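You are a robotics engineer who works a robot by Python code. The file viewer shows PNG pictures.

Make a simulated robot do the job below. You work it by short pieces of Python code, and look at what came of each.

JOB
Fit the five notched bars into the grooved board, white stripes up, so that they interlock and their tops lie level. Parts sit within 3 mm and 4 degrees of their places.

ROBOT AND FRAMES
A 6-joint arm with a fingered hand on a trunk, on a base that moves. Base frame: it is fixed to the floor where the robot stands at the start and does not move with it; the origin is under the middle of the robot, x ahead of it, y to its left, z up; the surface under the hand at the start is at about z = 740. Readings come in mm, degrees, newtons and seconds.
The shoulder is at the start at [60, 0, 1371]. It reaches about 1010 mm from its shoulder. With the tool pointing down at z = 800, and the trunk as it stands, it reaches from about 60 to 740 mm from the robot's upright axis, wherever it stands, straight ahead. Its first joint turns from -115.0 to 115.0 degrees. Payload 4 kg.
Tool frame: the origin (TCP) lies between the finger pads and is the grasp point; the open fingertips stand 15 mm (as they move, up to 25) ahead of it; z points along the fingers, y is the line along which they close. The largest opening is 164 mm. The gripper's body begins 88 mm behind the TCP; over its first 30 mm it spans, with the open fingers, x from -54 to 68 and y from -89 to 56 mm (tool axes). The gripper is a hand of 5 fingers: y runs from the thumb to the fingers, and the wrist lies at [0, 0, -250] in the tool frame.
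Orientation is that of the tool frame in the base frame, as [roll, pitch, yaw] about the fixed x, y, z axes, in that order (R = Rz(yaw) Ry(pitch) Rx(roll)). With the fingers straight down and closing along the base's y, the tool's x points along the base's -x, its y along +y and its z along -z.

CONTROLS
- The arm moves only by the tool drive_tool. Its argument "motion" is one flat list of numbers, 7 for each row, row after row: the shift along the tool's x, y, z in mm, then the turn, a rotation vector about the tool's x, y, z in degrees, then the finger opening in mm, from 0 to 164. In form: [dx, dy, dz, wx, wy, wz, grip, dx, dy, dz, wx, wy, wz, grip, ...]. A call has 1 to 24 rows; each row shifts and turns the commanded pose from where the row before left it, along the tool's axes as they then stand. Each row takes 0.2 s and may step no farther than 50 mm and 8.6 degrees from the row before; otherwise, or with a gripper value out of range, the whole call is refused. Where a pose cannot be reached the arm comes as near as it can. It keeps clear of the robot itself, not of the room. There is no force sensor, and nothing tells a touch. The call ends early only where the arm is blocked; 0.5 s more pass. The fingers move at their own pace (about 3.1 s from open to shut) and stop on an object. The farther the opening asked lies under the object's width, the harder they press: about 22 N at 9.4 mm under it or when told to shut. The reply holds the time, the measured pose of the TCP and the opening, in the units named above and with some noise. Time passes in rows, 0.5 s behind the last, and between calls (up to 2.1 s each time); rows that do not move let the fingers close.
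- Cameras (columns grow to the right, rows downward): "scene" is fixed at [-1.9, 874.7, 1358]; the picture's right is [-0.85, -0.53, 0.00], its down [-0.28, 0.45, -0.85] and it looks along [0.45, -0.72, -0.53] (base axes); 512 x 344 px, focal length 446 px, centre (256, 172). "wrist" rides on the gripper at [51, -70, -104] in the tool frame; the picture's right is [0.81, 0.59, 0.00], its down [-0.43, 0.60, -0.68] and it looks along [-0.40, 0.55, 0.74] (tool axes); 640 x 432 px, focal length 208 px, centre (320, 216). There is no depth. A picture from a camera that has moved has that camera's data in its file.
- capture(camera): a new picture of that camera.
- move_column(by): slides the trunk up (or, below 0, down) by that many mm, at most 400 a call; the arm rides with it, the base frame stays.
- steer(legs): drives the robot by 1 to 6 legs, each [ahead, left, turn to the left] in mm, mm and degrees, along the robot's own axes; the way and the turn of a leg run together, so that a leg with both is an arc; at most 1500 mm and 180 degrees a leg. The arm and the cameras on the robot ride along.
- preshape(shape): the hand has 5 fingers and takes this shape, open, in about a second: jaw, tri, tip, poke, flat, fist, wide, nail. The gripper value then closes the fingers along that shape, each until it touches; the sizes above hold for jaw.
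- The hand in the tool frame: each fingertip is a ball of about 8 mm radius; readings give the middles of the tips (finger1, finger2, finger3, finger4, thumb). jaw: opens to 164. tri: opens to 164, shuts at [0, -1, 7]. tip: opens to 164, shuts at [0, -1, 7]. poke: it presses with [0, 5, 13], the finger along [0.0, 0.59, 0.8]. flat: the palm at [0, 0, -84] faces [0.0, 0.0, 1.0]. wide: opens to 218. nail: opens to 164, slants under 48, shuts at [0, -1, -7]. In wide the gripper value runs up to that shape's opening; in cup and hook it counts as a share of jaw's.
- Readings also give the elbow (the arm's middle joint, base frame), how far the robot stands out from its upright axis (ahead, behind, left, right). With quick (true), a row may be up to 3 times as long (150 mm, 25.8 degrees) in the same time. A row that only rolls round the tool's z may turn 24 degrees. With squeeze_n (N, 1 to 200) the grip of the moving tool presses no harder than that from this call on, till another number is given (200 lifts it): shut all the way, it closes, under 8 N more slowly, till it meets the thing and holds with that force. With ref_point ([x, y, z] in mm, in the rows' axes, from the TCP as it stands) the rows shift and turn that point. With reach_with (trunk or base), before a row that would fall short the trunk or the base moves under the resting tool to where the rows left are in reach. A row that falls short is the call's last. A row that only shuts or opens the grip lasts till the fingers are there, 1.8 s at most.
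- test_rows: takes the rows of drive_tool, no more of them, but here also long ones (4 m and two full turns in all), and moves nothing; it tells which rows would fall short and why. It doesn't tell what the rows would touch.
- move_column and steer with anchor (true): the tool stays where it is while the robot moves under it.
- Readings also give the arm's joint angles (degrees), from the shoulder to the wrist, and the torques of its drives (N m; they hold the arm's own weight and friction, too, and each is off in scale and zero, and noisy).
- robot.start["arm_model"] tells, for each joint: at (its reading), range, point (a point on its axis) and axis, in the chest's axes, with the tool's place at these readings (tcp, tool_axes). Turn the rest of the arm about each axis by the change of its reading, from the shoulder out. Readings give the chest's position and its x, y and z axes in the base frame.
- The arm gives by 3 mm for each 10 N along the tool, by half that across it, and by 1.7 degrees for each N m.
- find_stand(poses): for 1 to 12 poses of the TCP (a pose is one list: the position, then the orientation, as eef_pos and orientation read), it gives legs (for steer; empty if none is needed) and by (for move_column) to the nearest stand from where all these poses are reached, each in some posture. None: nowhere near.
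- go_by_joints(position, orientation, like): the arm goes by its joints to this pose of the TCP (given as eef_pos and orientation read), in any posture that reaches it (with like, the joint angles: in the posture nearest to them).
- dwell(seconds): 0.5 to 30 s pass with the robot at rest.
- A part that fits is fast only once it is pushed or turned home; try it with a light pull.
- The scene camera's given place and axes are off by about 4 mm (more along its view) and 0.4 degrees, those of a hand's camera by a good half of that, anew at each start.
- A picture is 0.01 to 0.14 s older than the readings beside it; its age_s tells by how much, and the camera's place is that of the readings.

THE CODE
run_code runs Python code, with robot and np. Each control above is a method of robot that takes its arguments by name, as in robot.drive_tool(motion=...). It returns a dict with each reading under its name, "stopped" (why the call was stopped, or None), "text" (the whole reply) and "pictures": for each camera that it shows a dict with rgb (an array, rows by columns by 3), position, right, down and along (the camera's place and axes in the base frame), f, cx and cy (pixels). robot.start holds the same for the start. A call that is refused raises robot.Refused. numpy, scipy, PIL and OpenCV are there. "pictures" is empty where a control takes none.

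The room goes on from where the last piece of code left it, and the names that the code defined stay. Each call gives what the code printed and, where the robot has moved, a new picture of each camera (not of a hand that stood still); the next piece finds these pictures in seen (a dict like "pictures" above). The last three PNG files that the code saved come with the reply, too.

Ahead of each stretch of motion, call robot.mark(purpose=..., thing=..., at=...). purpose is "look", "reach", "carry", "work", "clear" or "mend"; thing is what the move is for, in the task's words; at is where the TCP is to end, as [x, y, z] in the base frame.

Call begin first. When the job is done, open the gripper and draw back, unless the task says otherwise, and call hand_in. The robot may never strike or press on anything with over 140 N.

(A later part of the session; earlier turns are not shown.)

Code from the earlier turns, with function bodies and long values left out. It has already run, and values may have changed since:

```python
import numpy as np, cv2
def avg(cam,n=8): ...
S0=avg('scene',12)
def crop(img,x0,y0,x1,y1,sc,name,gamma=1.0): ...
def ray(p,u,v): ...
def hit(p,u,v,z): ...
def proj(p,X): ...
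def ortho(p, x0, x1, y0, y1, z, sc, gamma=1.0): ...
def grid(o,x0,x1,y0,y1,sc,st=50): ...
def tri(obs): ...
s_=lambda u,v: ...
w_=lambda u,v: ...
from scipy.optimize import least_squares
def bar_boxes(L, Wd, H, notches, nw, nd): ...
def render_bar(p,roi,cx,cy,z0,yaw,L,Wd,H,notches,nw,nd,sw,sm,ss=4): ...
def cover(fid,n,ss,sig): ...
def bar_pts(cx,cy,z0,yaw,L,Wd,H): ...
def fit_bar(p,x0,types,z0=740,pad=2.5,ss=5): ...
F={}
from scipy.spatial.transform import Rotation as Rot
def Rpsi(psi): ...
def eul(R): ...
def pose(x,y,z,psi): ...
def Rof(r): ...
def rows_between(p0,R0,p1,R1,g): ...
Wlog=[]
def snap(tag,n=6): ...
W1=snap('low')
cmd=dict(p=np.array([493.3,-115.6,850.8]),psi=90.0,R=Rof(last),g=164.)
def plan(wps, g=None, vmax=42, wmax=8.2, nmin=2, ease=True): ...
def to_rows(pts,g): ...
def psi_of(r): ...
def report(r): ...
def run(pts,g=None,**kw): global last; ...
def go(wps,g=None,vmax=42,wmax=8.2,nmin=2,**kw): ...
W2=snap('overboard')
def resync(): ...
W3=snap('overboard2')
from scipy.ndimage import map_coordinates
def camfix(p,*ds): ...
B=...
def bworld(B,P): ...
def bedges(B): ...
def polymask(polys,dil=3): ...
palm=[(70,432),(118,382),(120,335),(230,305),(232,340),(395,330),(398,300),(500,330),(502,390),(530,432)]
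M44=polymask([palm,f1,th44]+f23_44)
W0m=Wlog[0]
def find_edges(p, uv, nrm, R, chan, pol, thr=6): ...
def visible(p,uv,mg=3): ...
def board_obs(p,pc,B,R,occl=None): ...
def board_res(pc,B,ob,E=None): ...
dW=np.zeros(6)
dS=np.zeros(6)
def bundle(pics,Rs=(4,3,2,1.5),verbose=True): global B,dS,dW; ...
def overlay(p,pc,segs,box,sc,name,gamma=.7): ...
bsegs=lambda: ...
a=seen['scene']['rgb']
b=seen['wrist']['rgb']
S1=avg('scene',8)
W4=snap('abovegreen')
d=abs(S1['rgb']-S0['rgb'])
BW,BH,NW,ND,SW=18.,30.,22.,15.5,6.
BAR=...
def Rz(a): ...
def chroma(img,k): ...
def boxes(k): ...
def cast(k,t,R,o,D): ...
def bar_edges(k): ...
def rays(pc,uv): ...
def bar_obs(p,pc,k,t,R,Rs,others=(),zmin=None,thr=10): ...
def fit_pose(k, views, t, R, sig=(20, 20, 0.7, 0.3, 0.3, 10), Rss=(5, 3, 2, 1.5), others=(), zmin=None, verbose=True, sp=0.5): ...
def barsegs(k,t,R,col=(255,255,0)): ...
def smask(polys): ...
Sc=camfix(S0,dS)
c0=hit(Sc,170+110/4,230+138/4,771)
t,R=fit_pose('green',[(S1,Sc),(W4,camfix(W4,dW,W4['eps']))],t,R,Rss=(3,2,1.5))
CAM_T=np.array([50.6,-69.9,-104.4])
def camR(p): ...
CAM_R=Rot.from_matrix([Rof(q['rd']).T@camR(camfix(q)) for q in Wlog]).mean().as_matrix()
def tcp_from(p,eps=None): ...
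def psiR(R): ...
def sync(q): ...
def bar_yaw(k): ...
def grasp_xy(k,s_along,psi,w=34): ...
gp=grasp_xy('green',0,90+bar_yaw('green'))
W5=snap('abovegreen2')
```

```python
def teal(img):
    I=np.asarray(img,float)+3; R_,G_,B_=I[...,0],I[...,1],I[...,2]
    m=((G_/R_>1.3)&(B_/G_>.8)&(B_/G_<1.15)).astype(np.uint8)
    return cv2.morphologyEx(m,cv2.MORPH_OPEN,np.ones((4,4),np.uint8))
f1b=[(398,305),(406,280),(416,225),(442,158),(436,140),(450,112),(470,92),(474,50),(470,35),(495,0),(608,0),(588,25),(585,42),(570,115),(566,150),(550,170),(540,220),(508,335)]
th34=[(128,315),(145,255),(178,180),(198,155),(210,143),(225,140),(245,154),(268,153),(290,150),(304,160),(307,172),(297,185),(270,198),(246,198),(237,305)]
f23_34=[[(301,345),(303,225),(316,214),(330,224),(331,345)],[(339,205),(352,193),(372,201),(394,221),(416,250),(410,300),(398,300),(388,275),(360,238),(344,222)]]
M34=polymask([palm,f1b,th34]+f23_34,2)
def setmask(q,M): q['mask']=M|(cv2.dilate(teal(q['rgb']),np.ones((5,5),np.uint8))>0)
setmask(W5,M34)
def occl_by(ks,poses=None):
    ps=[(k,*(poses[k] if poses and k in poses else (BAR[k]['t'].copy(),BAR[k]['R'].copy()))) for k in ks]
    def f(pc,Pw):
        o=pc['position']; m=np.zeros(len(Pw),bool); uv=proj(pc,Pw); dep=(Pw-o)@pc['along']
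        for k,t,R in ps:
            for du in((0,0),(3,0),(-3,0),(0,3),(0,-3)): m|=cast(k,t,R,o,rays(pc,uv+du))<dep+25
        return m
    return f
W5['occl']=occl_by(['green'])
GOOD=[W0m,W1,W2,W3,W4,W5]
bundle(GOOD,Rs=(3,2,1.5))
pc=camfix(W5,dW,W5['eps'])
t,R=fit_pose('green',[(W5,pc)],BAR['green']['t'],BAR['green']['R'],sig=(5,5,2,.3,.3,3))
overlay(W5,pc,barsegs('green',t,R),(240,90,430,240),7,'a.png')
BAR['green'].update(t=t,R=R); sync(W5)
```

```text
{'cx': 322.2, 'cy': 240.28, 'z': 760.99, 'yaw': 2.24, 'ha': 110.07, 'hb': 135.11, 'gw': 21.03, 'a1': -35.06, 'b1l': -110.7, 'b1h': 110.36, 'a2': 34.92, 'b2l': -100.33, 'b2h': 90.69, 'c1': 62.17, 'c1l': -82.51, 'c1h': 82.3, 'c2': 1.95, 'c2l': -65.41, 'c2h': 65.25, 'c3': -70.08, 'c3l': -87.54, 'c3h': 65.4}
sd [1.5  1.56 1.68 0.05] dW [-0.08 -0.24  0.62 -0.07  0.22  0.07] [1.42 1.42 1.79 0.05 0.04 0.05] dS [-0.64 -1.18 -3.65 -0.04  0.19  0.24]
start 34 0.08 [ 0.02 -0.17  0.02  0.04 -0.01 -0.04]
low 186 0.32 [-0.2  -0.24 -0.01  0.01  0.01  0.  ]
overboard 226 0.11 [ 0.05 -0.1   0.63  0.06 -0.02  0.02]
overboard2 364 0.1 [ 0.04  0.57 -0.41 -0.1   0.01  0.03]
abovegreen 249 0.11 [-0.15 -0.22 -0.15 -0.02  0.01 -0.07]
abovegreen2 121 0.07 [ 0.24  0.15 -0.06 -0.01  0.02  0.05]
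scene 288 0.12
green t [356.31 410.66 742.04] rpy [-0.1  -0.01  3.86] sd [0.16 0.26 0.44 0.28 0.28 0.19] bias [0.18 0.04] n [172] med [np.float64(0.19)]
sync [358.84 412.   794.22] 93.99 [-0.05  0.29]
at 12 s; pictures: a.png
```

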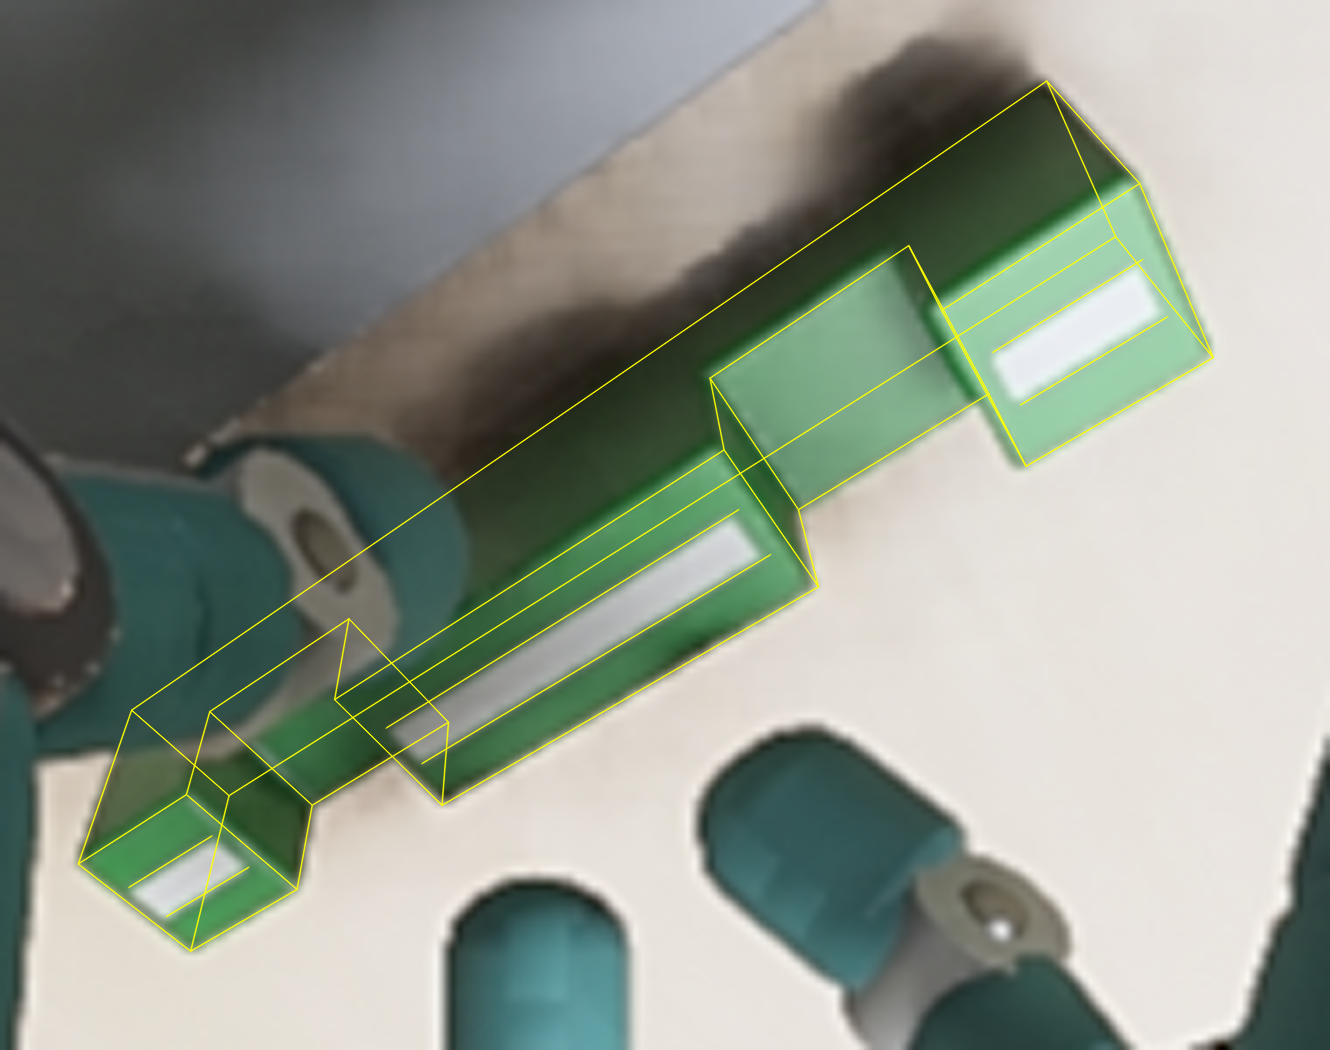

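```python
NW,SW=21.,5.4
t,R=fit_pose('green',[(W5,pc)],BAR['green']['t'],BAR['green']['R'],sig=(5,5,2,.3,.3,3)); BAR['green'].update(t=t,R=R)
psi=90+bar_yaw('green'); gp=grasp_xy('green',0,psi)
pts=plan([(*gp,770.5,psi)],vmax=14,nmin=3)
r=run(np.vstack([pts,pts[-1:],pts[-1:]]),g=[34]*(len(pts)+1)+[0])
W6=snap('gripgreen'); crop(W6['rgb'],200,60,480,330,4,'a.png',0.7)
```

```text
green t [356.28 410.57 742.26] rpy [0.   0.07 3.91] sd [0.16 0.26 0.46 0.28 0.28 0.19] bias [0.24 0.31] n [175] med [np.float64(0.26)]
t 14.5 stopped None pos [356.0, 412.3, 769.6] err [-0.1 -0.3 -0.9] psi 94.1 z axis(deg) [0.19 0.21] w 18.6
  tips [[101.9, -32.7, -2.2], [6.2, 13.9, 5.2], [-6.4, 14.1, 4.2], [-102.0, -33.0, -1.9], [0.5, -15.2, 6.2]] q [-54.2, 49.9, 0.0, 104.7, 0.3, 25.0, -40.1] tau [0.22, -18.27, 0.2, -8.23, 0.07, -0.03, -0.06]
at 14 s; pictures: scene, wrist, a.png
```

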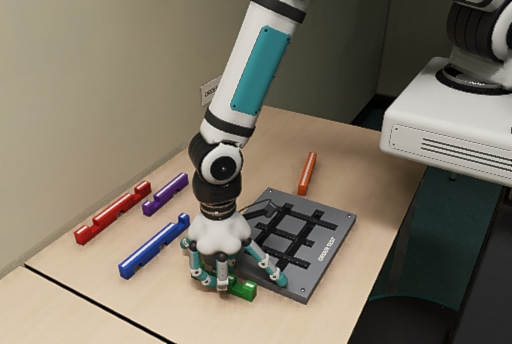

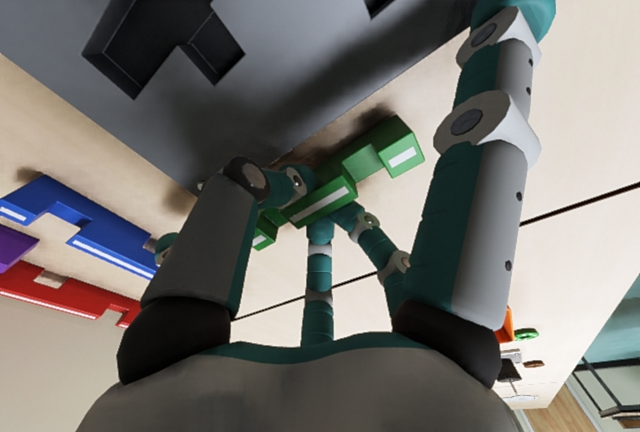

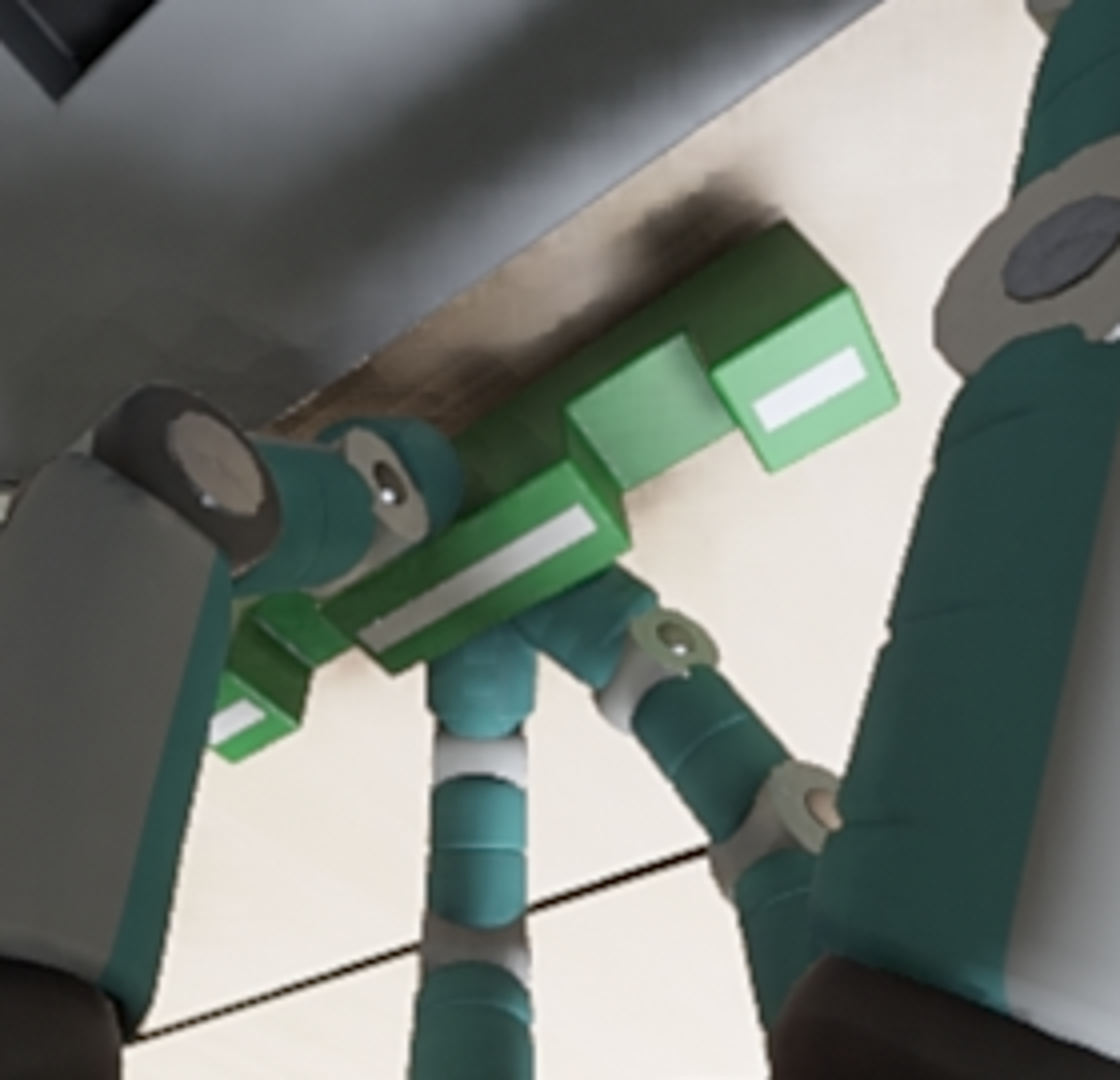

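```python
f1c=[(394,305),(404,275),(412,215),(436,158),(432,135),(448,108),(458,85),(458,50),(470,25),(475,0),(558,0),(552,25),(534,52),(530,100),(543,140),(534,165),(522,215),(505,332)]
th18=[(138,305),(160,262),(200,190),(222,170),(228,158),(245,155),(262,168),(280,168),(290,163),(308,165),(316,180),(308,193),(285,208),(260,210),(240,310)]
f23_18=[[(301,345),(306,225),(334,216),(335,345)],[(329,216),(354,201),(380,216),(398,248),(412,255),(410,300),(392,300),(380,275),(348,232)]]
f4_18=[(153,240),(175,230),(178,240),(160,268)]
M18=polymask([palm,f1c,th18,f4_18]+f23_18,2)
def locate(q,occl=None,Rs=(4,2.5,1.5),verbose=True):
    # pose of one hand picture against the fixed board model
    q['occl']=occl; e=np.zeros(6)
    for R_ in Rs:
        ob=board_obs(q,camfix(q,dW,e),B,R_,occl)
        if len(ob)<8: break
        def res(e):
            r=board_res(camfix(q,dW,e),B,ob)/.4; r=np.sign(r)*np.sqrt(2*(np.sqrt(1+r*r)-1))*.7
            return np.r_[r,e/[.6,.6,.6,.08,.08,.08]]
        so=least_squares(res,e); e=so.x
    q['eps']=e
    if verbose and len(ob)>=8: print('locate',q['tag'],'n',len(ob),'med',np.median(abs(board_res(camfix(q,dW,e),B,ob))).round(2),'eps',e.round(2),'sd',np.sqrt(np.diag(np.linalg.inv(so.jac.T@so.jac))).round(2))
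    return camfix(q,dW,e)
setmask(W6,M18); pc=locate(W6,occl_by(['green']))
t,R=fit_pose('green',[(W6,pc)],BAR['green']['t'],BAR['green']['R'],sig=(3,3,.6,3,1,3))
def inhand(q,t,R):
    p,Rt=tcp_from(q); th,Rh=Rt.T@(t-p),Rt.T@R; print('in hand',th.round(2),Rot.from_matrix(Rh).as_euler('xyz',degrees=True).round(2)); return th,Rh
hand=inhand(W6,t,R); sync(W6)
def seat(k):
    # centre (board frame) and yaw of each bar's place
    a,b,y={'green':((B['c2l']+B['c2h'])/2,B['c2'],0),'red':(B['a1'],(B['b1l']+B['b1h'])/2,-90),'purple':((B['c3l']+B['c3h'])/2,B['c3'],0),'blue':(B['a2'],(B['b2l']+B['b2h'])/2,-90),'orange':((B['c1l']+B['c1h'])/2,B['c1'],0)}[k]
    return bworld(B,[a,b,0]),B['yaw']+y
def tcp_for(k,hand,h,psi_near):
    # level tool pose that puts the bar's underside h above the board's top
    c,y=seat(k); th,Rh=hand; v=Rpsi(0)@Rh[:,0]; psi=y-np.degrees(np.arctan2(v[1],v[0])); psi+=360*np.round((psi_near-psi)/360)
    return np.r_[c+[0,0,h]-Rpsi(psi)@th,psi]
T=tcp_for('green',hand,6,92); print(T)
robot.mark(purpose='carry',thing='green notched bar',at=[float(T[0]),float(T[1]),float(T[2]-18)])
p=cmd['p']
r=go([(p[0],p[1]-2,805,cmd['psi']),(p[0]-8,p[1]-45,822,cmd['psi']),(T[0]+4,T[1]+25,818,T[3]),T],vmax=30)
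W7=snap('hovergreen'); crop(W7['rgb'],200,40,480,310,4,'a.png',0.7)
```

```text
locate gripgreen n 140 med 0.1 eps [-0.81  0.05  0.44 -0.01  0.11 -0.05] sd [0.14 0.15 0.15 0.08 0.06 0.05]
green t [356.25 411.5  743.47] rpy [ 2.16 -0.3   4.29] sd [0.23 0.38 0.42 0.62 0.54 0.37] bias [0.08 0.3 ] n [158] med [np.float64(0.23)]
in hand [ 0.81 -1.93 25.78] [-178.1     0.25  179.8 ]
sync [356.63 413.05 769.37] 94.09 [0.03 0.26]
[322.78233483 244.18486657 792.77635726  92.03635413]
t 16.9 stopped None pos [320.9, 244.3, 792.5] err [-1.9  0.1 -0.3] psi 92.1 z axis(deg) [0.1 0. ] w 17.8
  tips [[89.0, -28.8, 4.3], [7.4, 13.1, 4.6], [-7.6, 13.3, 6.4], [-88.8, -28.9, 4.7], [0.1, -16.4, 6.6]] q [-43.0, 36.2, 0.0, 132.9, 0.2, 10.7, -49.5] tau [0.07, -13.56, 0.23, -4.32, -0.03, 0.02, -0.01]
at 17 s; pictures: scene, wrist, a.png
```

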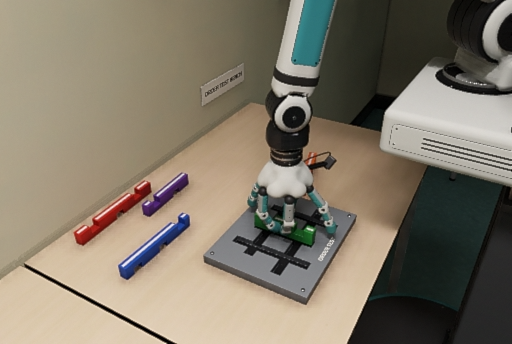

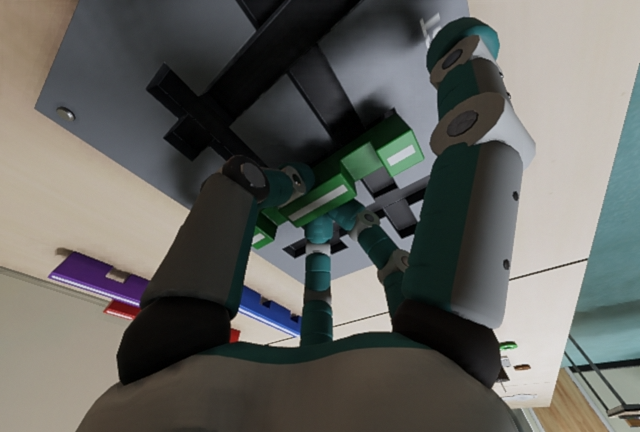

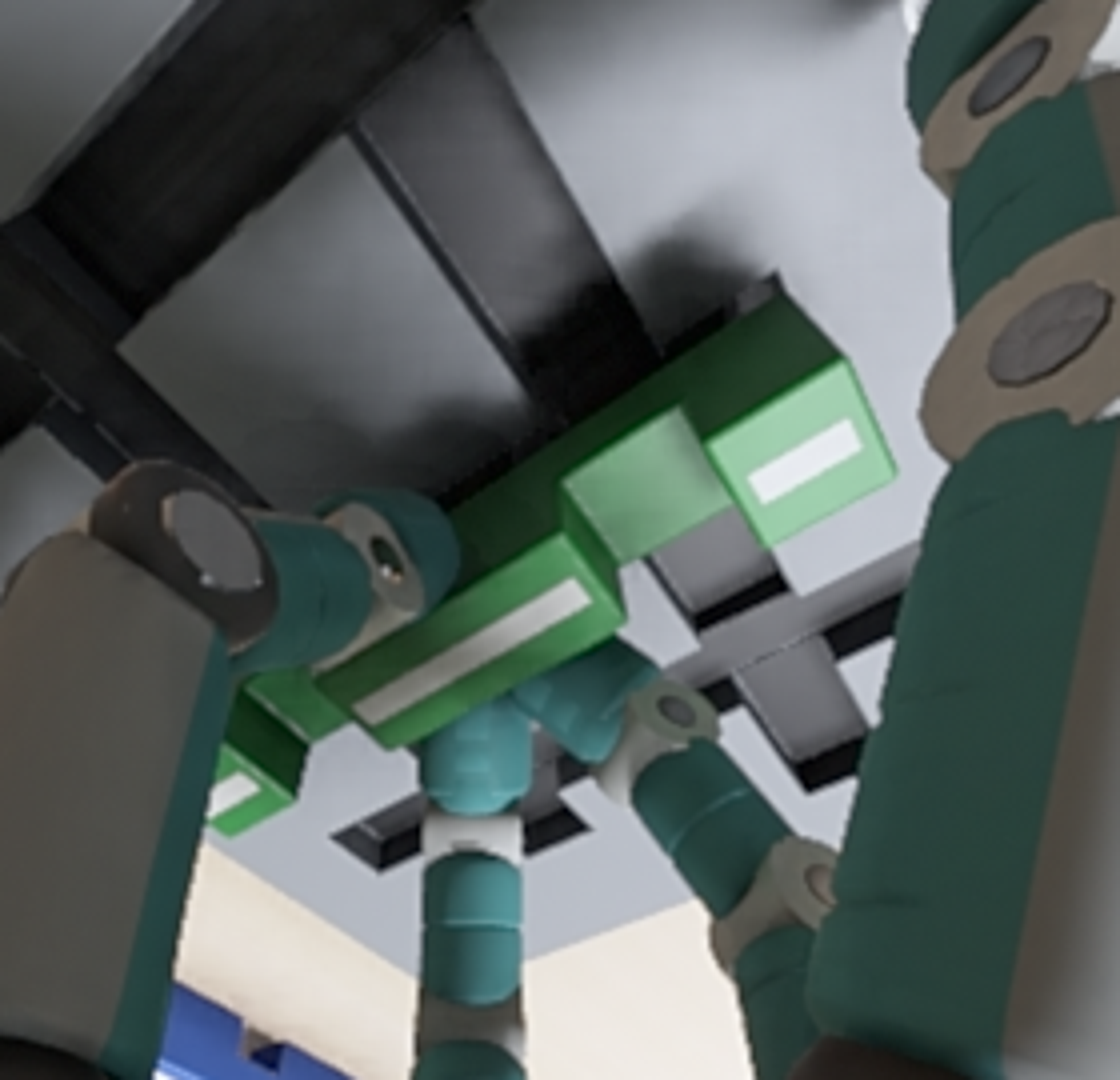

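```python
f1d=[(391,305),(404,275),(410,215),(434,158),(429,140),(438,112),(435,90),(425,65),(430,40),(450,18),(480,16),(500,35),(500,65),(512,105),(538,145),(534,165),(520,215),(505,332)]
M18=polymask([palm,f1d,th18,f4_18]+f23_18,2)
def held_pose(q,hand):
    p,Rt=tcp_from(q); return p+Rt@hand[0],Rt@hand[1]
def rel(k,t,R):
    c,y=seat(k); Rs=Rz(y); d=Rs.T@(t-c); e=Rot.from_matrix(Rs.T@R).as_euler('xyz',degrees=True); L=BAR[k]['L']
    ends=[(Rs.T@(t+R@[s_*L/2,0,0]-c)-[s_*L/2,0,0]).round(2) for s_ in(-1,1)]
    print(k,'vs place: along/across/up',d.round(2),'roll/pitch/yaw',e.round(2),'ends',ends); return d,e
def measure(q,k,hand,placed=(),M=None,sig=(2,2,.8,3,1.5,3),zmin=None,box=(200,60,470,290),name='a.png'):
    setmask(q,M18 if M is None else M); q['eps']=np.zeros(6); t,R=held_pose(q,hand)
    pc=locate(q,occl_by([k,*placed],{k:(t,R)})); t,R=held_pose(q,hand)
    t,R=fit_pose(k,[(q,pc)],t,R,sig=sig,others=placed,zmin=zmin)
    h=inhand(q,t,R); rel(k,t,R)
    overlay(q,pc,barsegs(k,t,R)+[(a,b,(0,255,255)) for a,b in bsegs()],box,5 if box[2]-box[0]<300 else 3,name)
    return t,R,h
t,R,hand2=measure(W7,'green',hand); sync(W7)
S2=avg('scene',6); overlay(S2,Sc,barsegs('green',t,R),(235,200,335,260),10,'b.png')
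```

```text
locate hovergreen n 303 med 0.14 eps [ 0.18  0.09  1.12 -0.02 -0.08  0.06] sd [0.13 0.17 0.09 0.05 0.04 0.04]
green t [321.34 242.05 768.48] rpy [3.72 0.22 2.6 ] sd [0.26 0.38 0.47 0.64 0.63 0.39] bias [-0.06  0.17] n [156] med [np.float64(0.25)]
in hand [ 0.8  -3.28 24.59] [-176.27   -0.27  179.59]
green vs place: along/across/up [-0.71 -0.15  7.49] roll/pitch/yaw [3.72 0.22 0.36] ends [array([-0.71, -0.55,  7.73]), array([-0.71,  0.26,  7.24])]
sync [321.67 245.04 792.9 ] 92.19 [ 0.05 -0.01]
at 17 s; pictures: a.png, b.png
```

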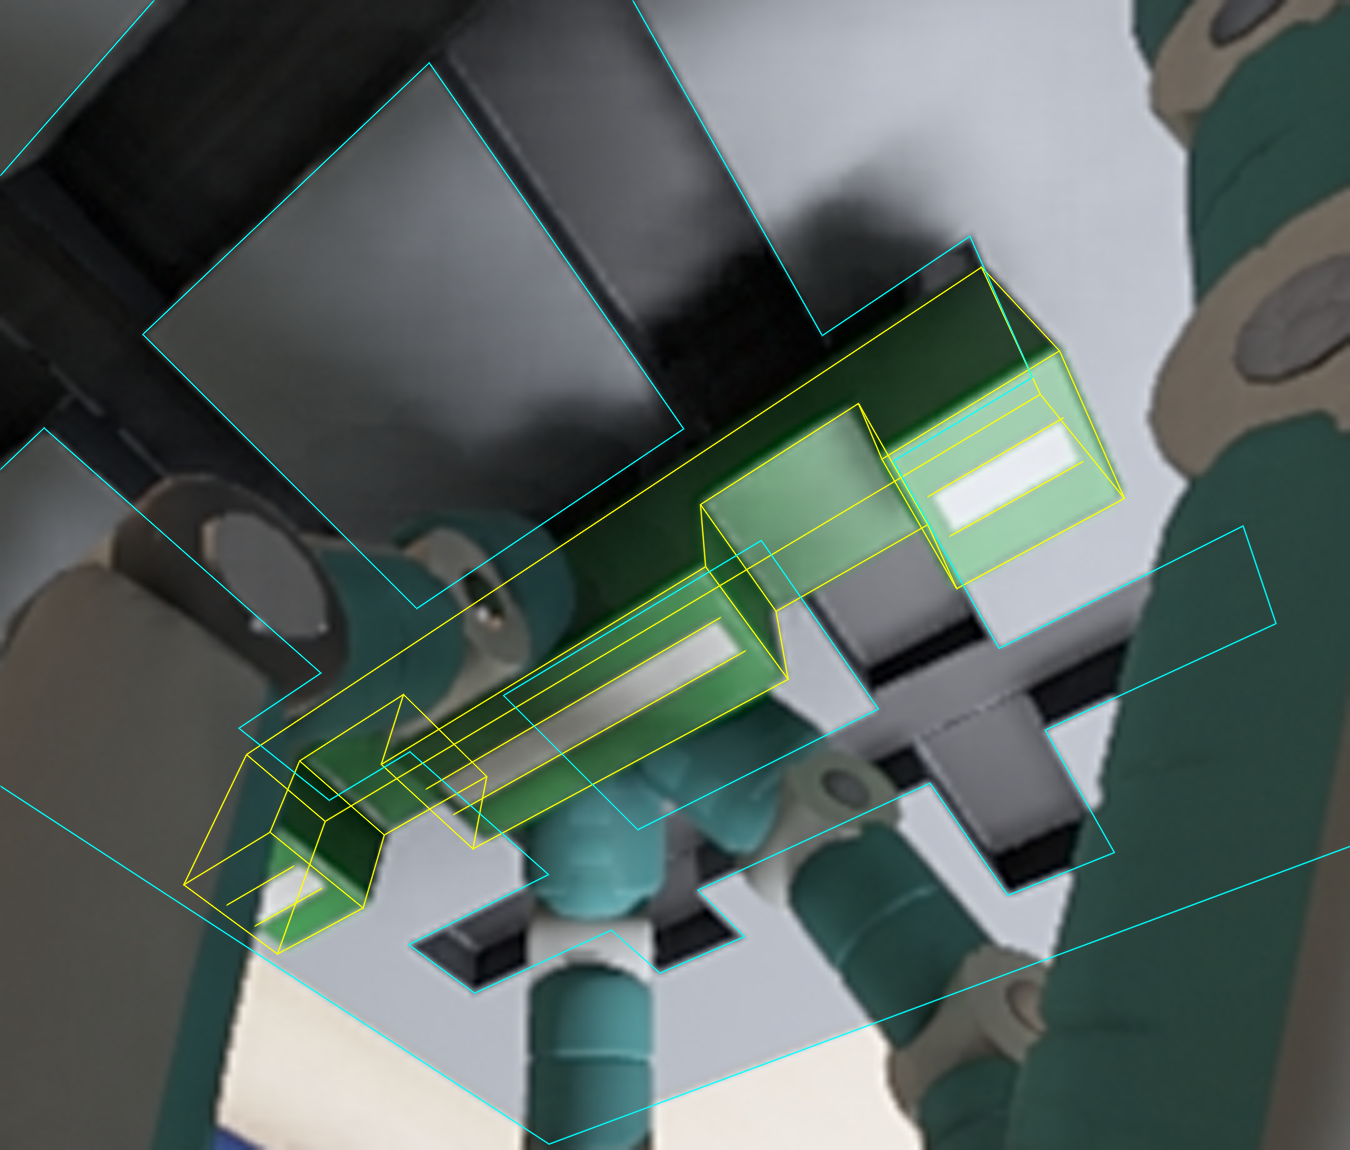

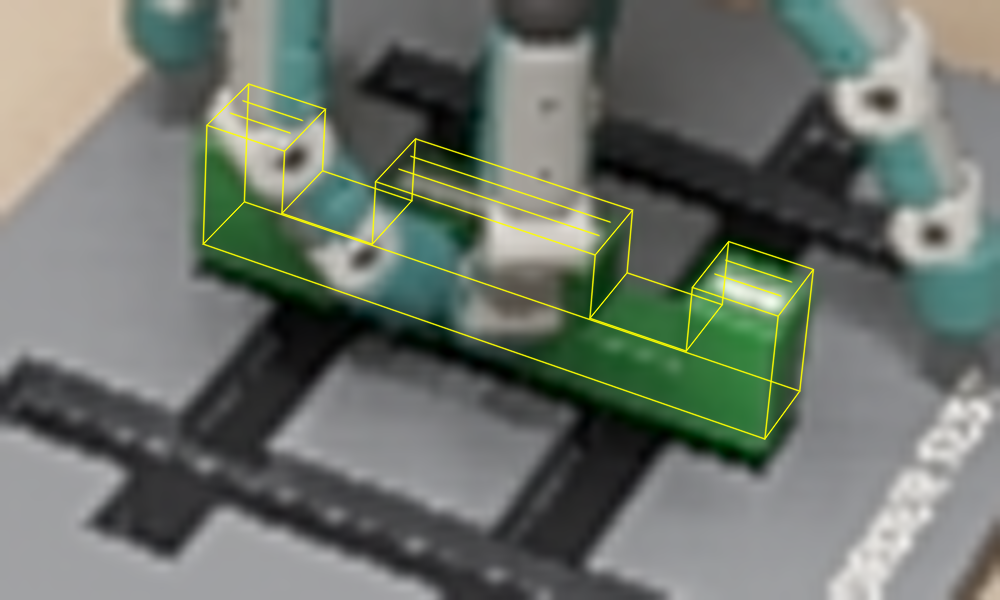

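```python
def refine_rgb(p,uv,nrm):
    t=np.arange(-3,3.01,0.25); tg=np.stack([-nrm[:,1],nrm[:,0]],1); prof=0
    for k in(-.7,0,.7):
        Pp=uv[:,None]+nrm[:,None]*t[None,:,None]+k*tg[:,None]
        prof=prof+np.stack([map_coordinates(p['rgb'][...,c],[Pp[...,1]-.5,Pp[...,0]-.5],order=1,mode='nearest') for c in range(3)],-1)/3
    d=prof[:,18]-prof[:,6]; nd=np.linalg.norm(d,axis=1); d/=nd[:,None]+1e-9
    a=(prof*d[:,None]).sum(-1); g=a[:,4:]-a[:,:-4]; tt=t[2:-2]; off=np.zeros(len(uv))
    for j in range(len(uv)):
        ii=np.where(abs(tt)<=1.01,g[j],-1e9).argmax(); lo,hi=max(ii-4,0),min(ii+5,len(tt)); w=np.clip(g[j,lo:hi]-.4*g[j,ii],0,None); off[j]=(w*tt[lo:hi]).sum()/max(w.sum(),1e-9)
    return off,nd
def bar_obs(p,pc,k,t,R,Rs,others=(),zmin=None,thr=10):
    ch=chroma(p['rgb'],k); out=[]; o=pc['position']
    for ei,(a,b,kind) in enumerate(bar_edges(k)):
        a,b=np.array(a,float),np.array(b,float); A,Bq=t+R@a,t+R@b
        if min((A-o)@pc['along'],(Bq-o)@pc['along'])<15: continue
        d=proj(pc,Bq)-proj(pc,A); lpx=np.linalg.norm(d)
        if lpx<3.5: continue
        d/=lpx; nr=np.array([-d[1],d[0]]); n=int(min(max(lpx/2.0,1),50)); mg=min(1.8/lpx,.5); f=np.linspace(mg,1-mg,n) if n>1 else np.array([.5])
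        Pl=a+(b-a)*f[:,None]; Pw=t+Pl@R.T; uv=proj(pc,Pw); ok=visible(p,uv)
        ok&=cast(k,t,R,o,Pw-o)>1-1.0/np.linalg.norm(Pw-o,axis=1)
        for k2 in others: ok&=cast(k2,BAR[k2]['t'],BAR[k2]['R'],o,Pw-o)>1
        if zmin is not None: ok&=Pw[:,2]>zmin
        if kind=='b':
            h1=np.isfinite(cast(k,t,R,o,rays(pc,uv+nr*.3))); h2=np.isfinite(cast(k,t,R,o,rays(pc,uv-nr*.3))); ok&=h1!=h2; sg=np.where(h1,1,-1)
        else:
            sg=np.full(n,np.sign((proj(pc,t+R@(Pl[0]*[1,1.5,1]))-uv[0])@nr))
        if not ok.any(): continue
        N=nr*sg[ok][:,None]; off,st=find_edges(p,uv[ok],N,Rs,ch,1); u=uv[ok]+off[:,None]*N
        o2,nd=refine_rgb(p,u,N); u=u+o2[:,None]*N
        for P_,u_,s_,n_,d_,f_ in zip(Pl[ok],u,st,N,nd,f[ok]):
            if s_>thr and d_>18: out.append((*P_,*u_,*n_,kind=='s',ei,f_))
    return np.array(out,float).reshape(-1,10)
S2['mask']=smask([[(255,200),(269,200),(268,217),(281,222),(282,200),(296,200),(296,225),(292,235),(272,234),(257,219)]])
def fit_dims(sets,zt,free_n=True):
    # sets: list of (bar, views, t, R, on_table)
    global BW,BH,NW,ND,SW
    ks=sorted({s_[0] for s_ in sets}); x=[BW,BH,NW,ND,SW,zt]; idx={}
    for k in ks: idx[k]=len(x); x+=[BAR[k]['L']]+[c for c,_ in BAR[k]['n']]
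    n0=len(x); x=np.r_[x,np.zeros(6*len(sets))]; x0=x.copy()
    def app(x):
        global BW,BH,NW,ND,SW
        BW,BH,NW,ND,SW=x[:5]
        for k in ks: i=idx[k]; BAR[k]['L']=x[i]; BAR[k]['n']=[(x[i+1+j],tt) for j,(c,tt) in enumerate(BAR[k]['n'])]
        out=[]
        for j,(k,v,t,R,tab) in enumerate(sets):
            d=x[n0+6*j:n0+6*j+6]
            out.append((np.r_[t[:2]+d[:2],x[5]],R@Rz(d[5])) if tab else (t+d[:3],R@Rot.from_rotvec(d[3:],degrees=True).as_matrix()))
        return out
    for Rs in(2.5,2,1.5):
        P=app(x); obs=[[bar_obs(p,pc,s_[0],*P[j],Rs,[o for o in BAR if o!=s_[0] and o!='green']) for p,pc in s_[1]] for j,s_ in enumerate(sets)]
        def rr(x):
            P=app(x); out=[]
            for j,s_ in enumerate(sets):
                E=np.array([[*e[0],*e[1]] for e in bar_edges(s_[0])])
                for (p,pc),ob in zip(s_[1],obs[j]):
                    if pc['f']>300: ob=ob[ob[:,7]==0]
                    e=E[ob[:,8].astype(int)]; Pl=e[:,:3]+(e[:,3:]-e[:,:3])*ob[:,9:10]
                    out.append(((proj(pc,P[j][0]+Pl@P[j][1].T)-ob[:,3:5])*ob[:,5:7]).sum(1))
            return out
        def res(x):
            r=np.concatenate(rr(x))/.35; r=np.sign(r)*np.sqrt(2*(np.sqrt(1+r*r)-1))*.6
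            return np.r_[r,(x-x0)/3]
        so=least_squares(res,x,max_nfev=12); x=so.x
    P=app(x); sd=np.sqrt(np.diag(np.linalg.inv(so.jac.T@so.jac)))
    print('W H NW ND SW table',x[:6].round(2),sd[:6].round(2))
    for k in ks: n=len(BAR[k]['n']); print(k,x[idx[k]:idx[k]+n+1].round(2),sd[idx[k]:idx[k]+n+1].round(2))
    print([ (len(r),np.median(abs(r)).round(2)) for r in rr(x) if len(r)])
    for s_,(t,R) in zip(sets,P): print(s_[0],t.round(2),Rot.from_matrix(R).as_euler('xyz',degrees=True).round(2))
    return P,x[5]
V=lambda q:(q,camfix(q,dW,q['eps']))
sets=[('green',[(S0,Sc)],np.array([F['green'][0],F['green'][1],741.]),Rz(F['green'][2]),1),
('green',[(S1,Sc),V(W4),V(W5)],BAR['green']['t'],BAR['green']['R'],1),
('green',[(S2,Sc),V(W7)],t+[.8,1.1,-1.5],R,0),
('red',[(S0,Sc),V(W4),V(W5),V(W6)],BAR['red']['t'],BAR['red']['R'],1),
('blue',[(S0,Sc),V(W3),V(W4),V(W5),V(W6)],BAR['blue']['t'],BAR['blue']['R'],1),
('purple',[(S0,Sc),V(W5),V(W7)],BAR['purple']['t'],BAR['purple']['R'],1),
('orange',[(S0,Sc),V(W0m),V(W2),V(W3)],BAR['orange']['t'],BAR['orange']['R'],1)]
P,ZT=fit_dims(sets,741.5)
rel('green',*P[2]); hand3=inhand(W7,*P[2])
overlay(S2,Sc,barsegs('green',*P[2]),(235,200,335,260),10,'b.png')
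overlay(W7,V(W7)[1],barsegs('green',*P[2]),(240,90,440,260),6,'a.png')
```

```text
W H NW ND SW table [ 18.77  29.36  21.7   15.42   5.5  741.76] [0.07 0.05 0.07 0.06 0.05 0.08]
blue [188.65 -66.77  -6.7   64.86] [0.25 0.13 0.19 0.69]
green [129.01 -34.61  35.36] [0.2  0.13 0.2 ]
orange [162.41 -36.8   34.06] [0.49 0.32 0.38]
purple [149.84 -23.17  47.05] [0.2  0.23 0.21]
red [218.23 -62.26  -2.27  69.92] [0.84 1.01 0.43 0.45]
[(94, np.float64(0.11)), (50, np.float64(0.1)), (29, np.float64(0.21)), (220, np.float64(0.18)), (44, np.float64(0.39)), (209, np.float64(0.15)), (104, np.float64(0.18)), (214, np.float64(0.33)), (218, np.float64(0.17)), (224, np.float64(0.26)), (103, np.float64(0.2)), (127, np.float64(0.26)), (216, np.float64(0.16)), (204, np.float64(0.21)), (239, np.float64(0.2)), (65, np.float64(0.13)), (88, np.float64(0.26)), (153, np.float64(0.09)), (47, np.float64(0.18)), (126, np.float64(0.19)), (208, np.float64(0.13)), (74, np.float64(0.11))]
green [271.08 422.86 741.76] [0.   0.   4.43]
green [356.69 411.23 741.76] [0.   0.07 4.08]
green [321.56 243.03 766.1 ] [ 1.73 -0.3   2.28]
red [683.88 362.85 741.76] [ 0.    0.   93.19]
blue [529.5  398.09 741.76] [ 0.    0.   90.19]
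purple [631.77 252.28 741.76] [ 0.    0.   94.43]
orange [387.4   -2.3  741.76] [  0.     0.   106.33]
green vs place: along/across/up [-0.46  0.82  5.11] roll/pitch/yaw [ 1.73 -0.3   0.04] ends [array([-0.45,  0.77,  4.77]), array([-0.46,  0.87,  5.44])]
in hand [ 0.54 -2.31 26.97] [-178.26    0.25  179.91]
at 17 s; pictures: b.png, a.png
```

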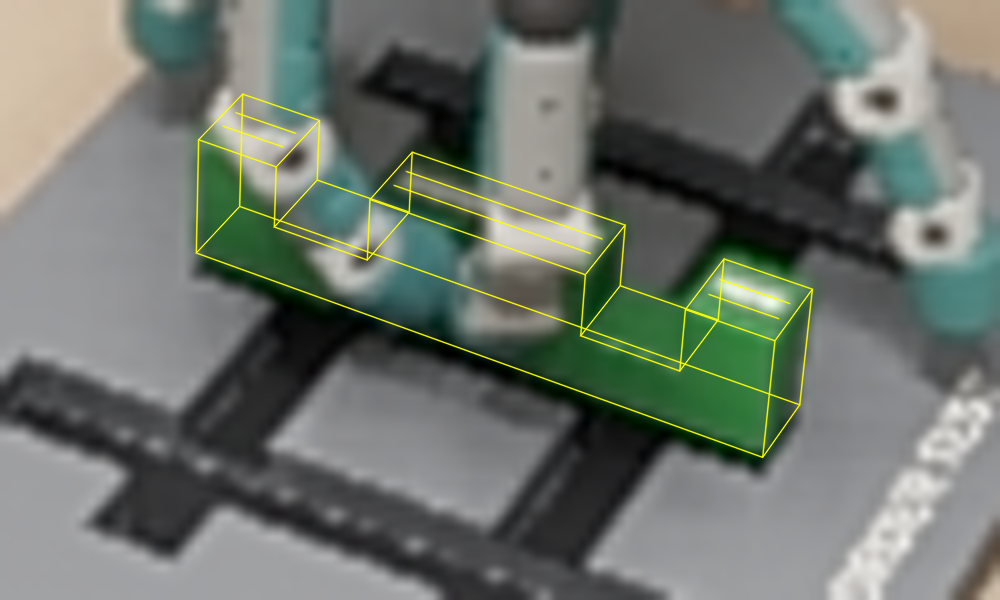

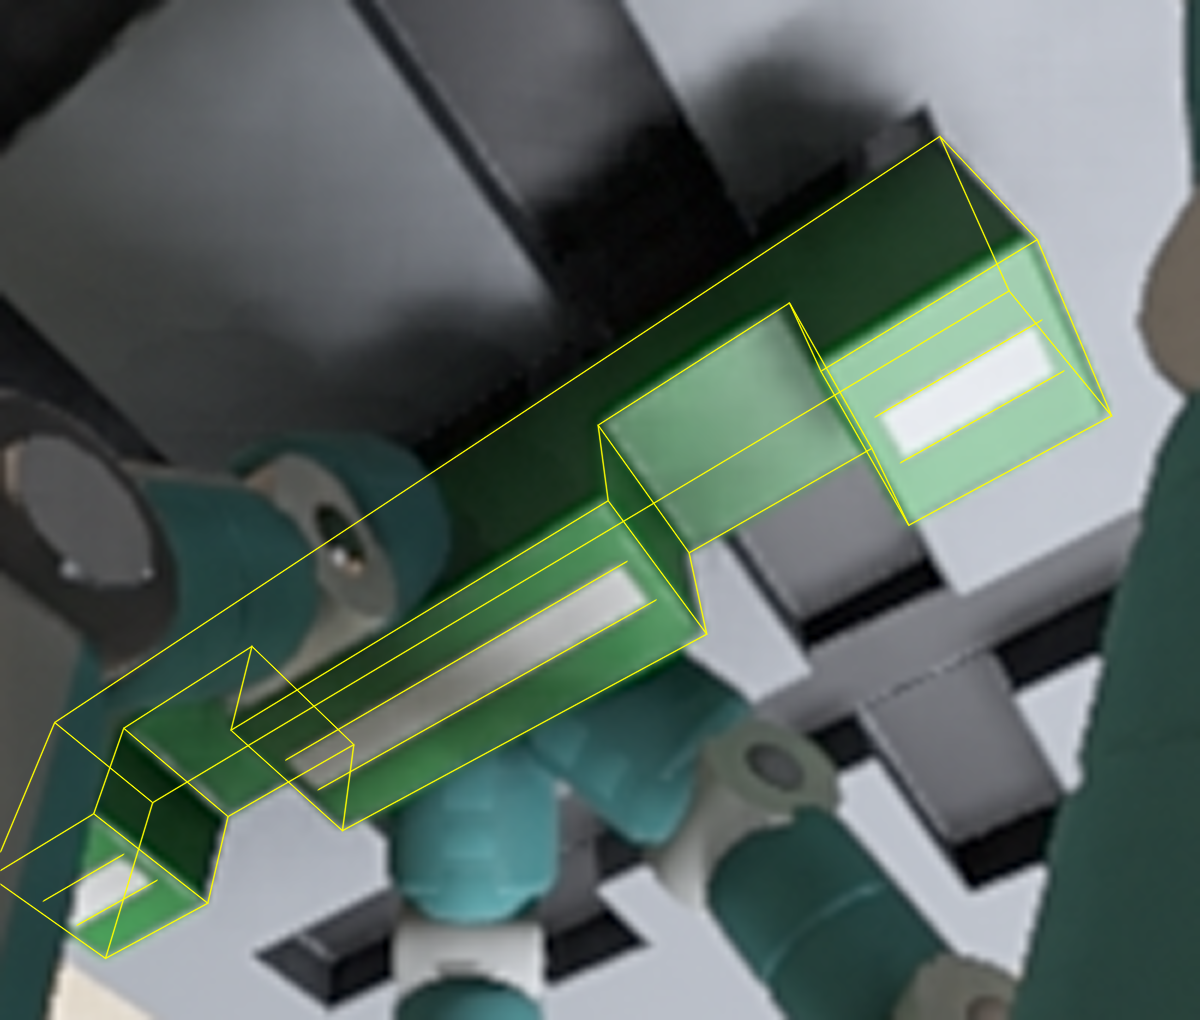

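```python
def shift_board(k,along,across,up,dpsi=0):
    c,y=seat(k); return np.r_[cmd['p']+Rz(y)@[along,across,up],cmd['psi']+dpsi]
T1=shift_board('green',.5,-.6,-3); T2=shift_board('green',.5,-.6,-9.5)
r=go([T1,T2],vmax=4)
W8=snap('ingreen'); S3=avg('scene',6)
t,R,h=measure(W8,'green',hand3,zmin=B['z']+1.5,sig=(1,1,.6,2,1,1.5))
print('tcp from picture',tcp_from(W8)[0].round(2),'cmd',cmd['p'].round(2))
overlay(S3,Sc,barsegs('green',t,R),(235,200,335,260),10,'b.png')
```

```text
t 18.0 stopped None pos [320.0, 243.2, 784.6] err [-2.2 -1.3  1.2] psi 92.1 z axis(deg) [ 0. -0.] w 17.0
  tips [[89.0, -28.8, 4.3], [8.7, 13.5, 6.2], [-7.6, 13.3, 6.4], [-88.8, -28.9, 4.7], [0.1, -16.4, 6.6]] q [-43.0, 38.0, 0.0, 132.2, 0.0, 9.7, -49.3] tau [0.3, -13.74, 0.26, -3.8, 0.06, -0.1, -0.07]
locate ingreen n 302 med 0.12 eps [-0.12 -0.2   1.64 -0.03 -0.01  0.01] sd [0.12 0.16 0.08 0.05 0.04 0.04]
green t [321.88 242.13 756.89] rpy [ 1.41 -0.79  2.08] sd [0.19 0.29 0.33 0.53 0.48 0.31] bias [ 0.   -0.14] n [205] med [np.float64(0.12)]
in hand [ 0.31 -2.77 26.61] [-178.54    0.69 -179.9 ]
green vs place: along/across/up [-0.17 -0.09 -4.1 ] roll/pitch/yaw [ 1.41 -0.79 -0.16] ends [array([-0.17,  0.08, -4.99]), array([-0.18, -0.27, -3.22])]
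tcp from picture [322.04 244.93 783.5 ] cmd [322.19 244.46 783.4 ]
at 18 s; pictures: scene, wrist, a.png, b.png
```

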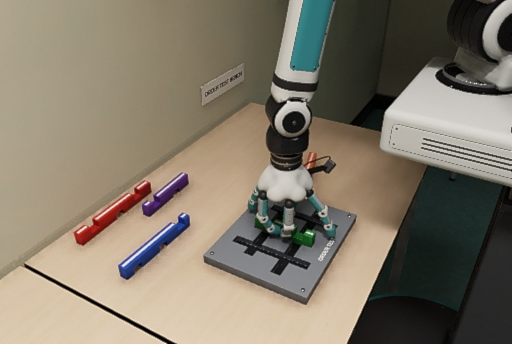

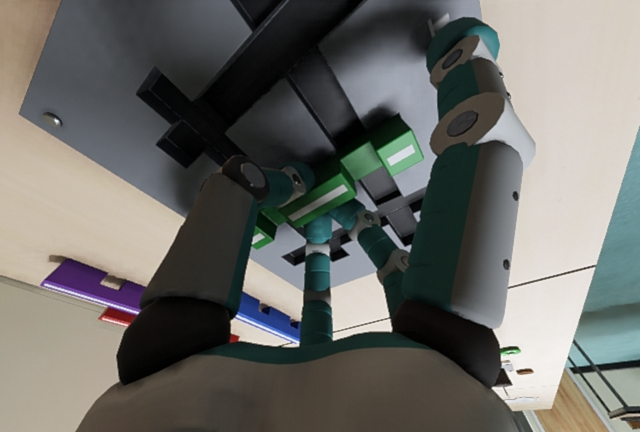

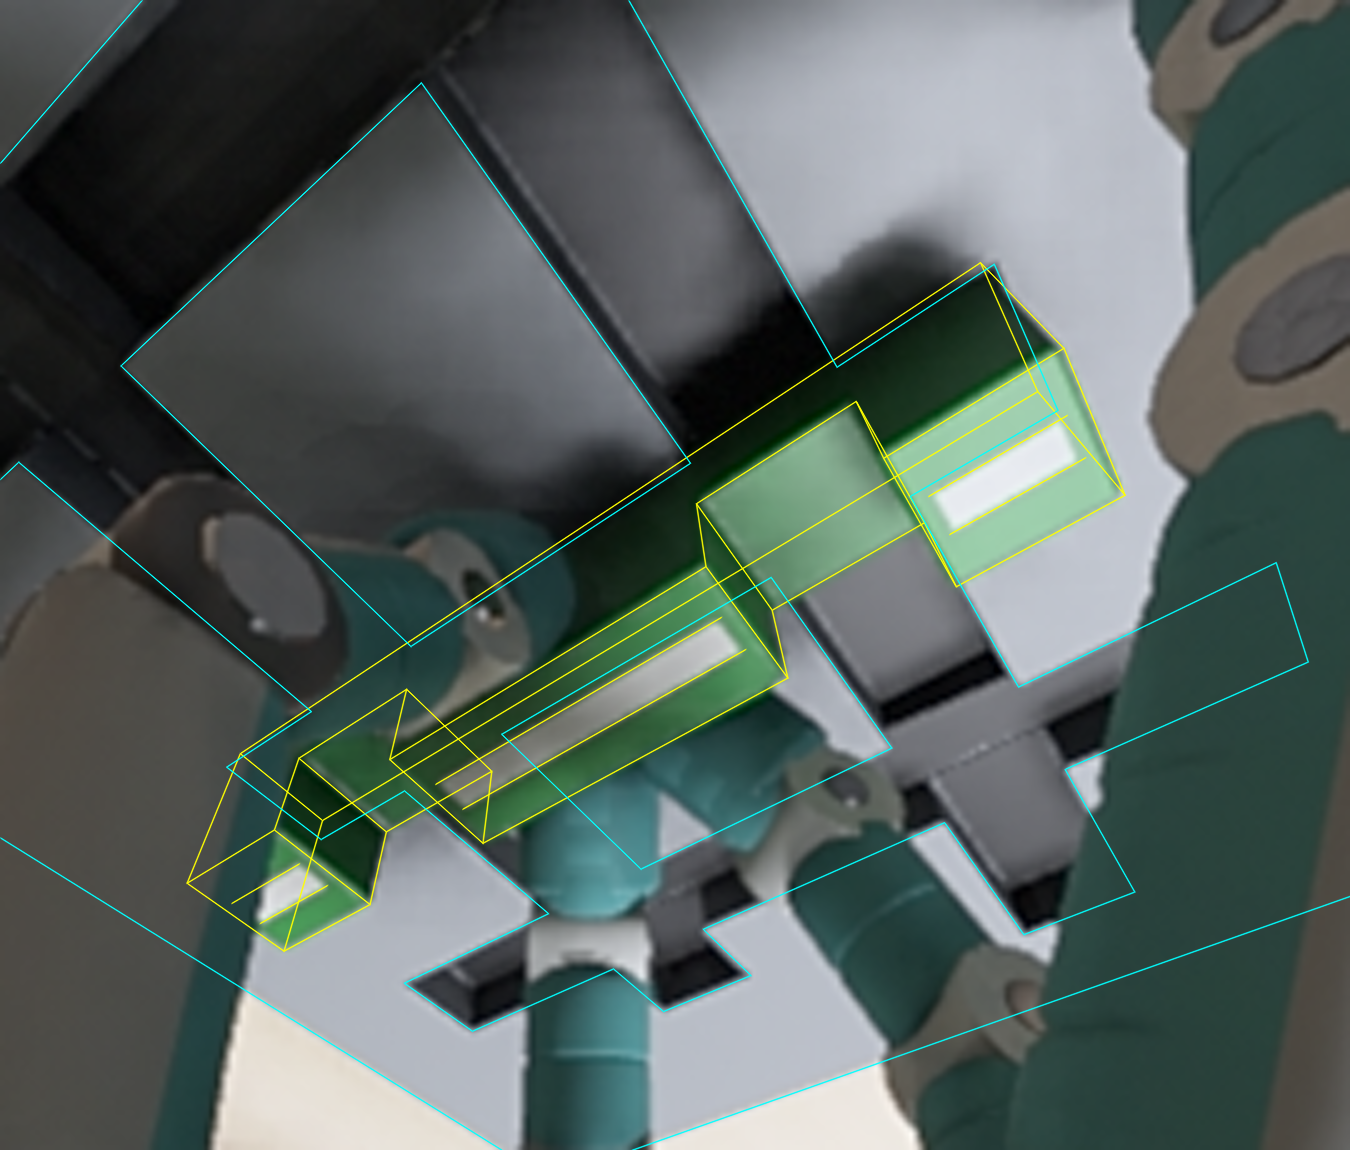

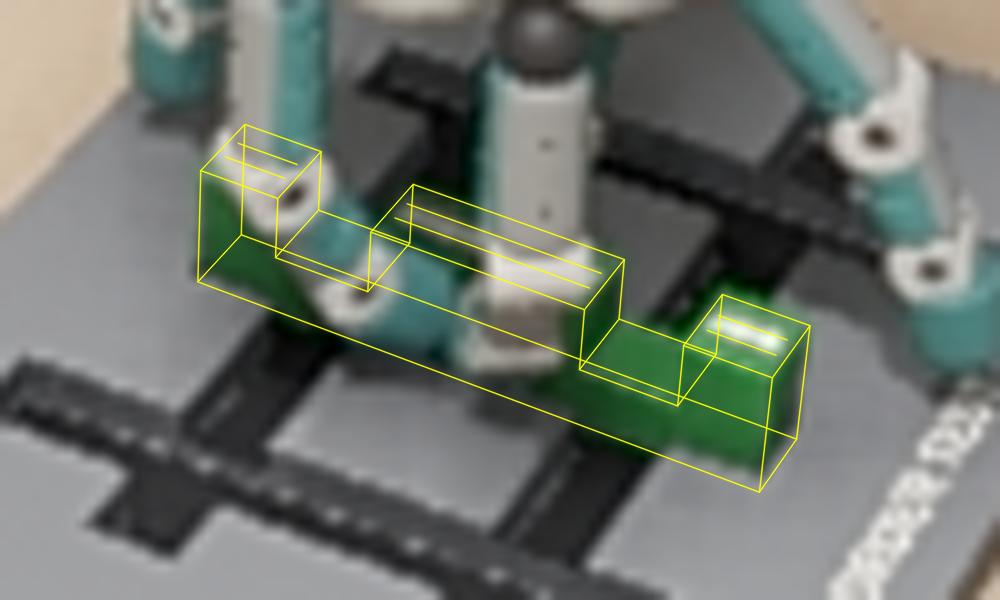

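```python
r=go([shift_board('green',0.1,0,-7.3)],vmax=4)
W9=snap('seatgreen')
t,R,h=measure(W9,'green',h,zmin=B['z']+1.5,sig=(1,1,.6,2,1,1.5))
print('tcp from picture',tcp_from(W9)[0].round(2),'cmd',cmd['p'].round(2))
```

```text
t 18.8 stopped None pos [321.2, 245.0, 775.7] err [-1.1  0.5 -0.4] psi 92.1 z axis(deg) [0.1 0. ] w 17.3
  tips [[89.0, -28.8, 4.3], [8.7, 13.5, 6.2], [-9.9, 12.7, 5.8], [-88.8, -28.9, 4.7], [-0.3, -16.4, 6.7]] q [-43.1, 39.3, 0.0, 131.7, -0.1, 8.9, -49.1] tau [0.11, -13.18, 0.39, -4.13, -0.01, -0.17, -0.02]
locate seatgreen n 309 med 0.13 eps [-0.07 -0.96  1.74 -0.    0.01  0.05] sd [0.11 0.15 0.08 0.05 0.04 0.04]
green t [321.9  242.79 749.93] rpy [ 1.28 -0.55  1.89] sd [0.19 0.28 0.32 0.53 0.48 0.31] bias [ 0.03 -0.14] n [203] med [np.float64(0.11)]
in hand [ 0.41 -3.04 26.43] [-178.68    0.4  -179.72]
green vs place: along/across/up [ -0.13   0.57 -11.06] roll/pitch/yaw [ 1.28 -0.55 -0.34] ends [array([ -0.12,   0.95, -11.68]), array([ -0.13,   0.18, -10.44])]
tcp from picture [322.12 245.86 776.36] cmd [322.29 244.46 776.1 ]
at 19 s; pictures: scene, wrist, a.png
```

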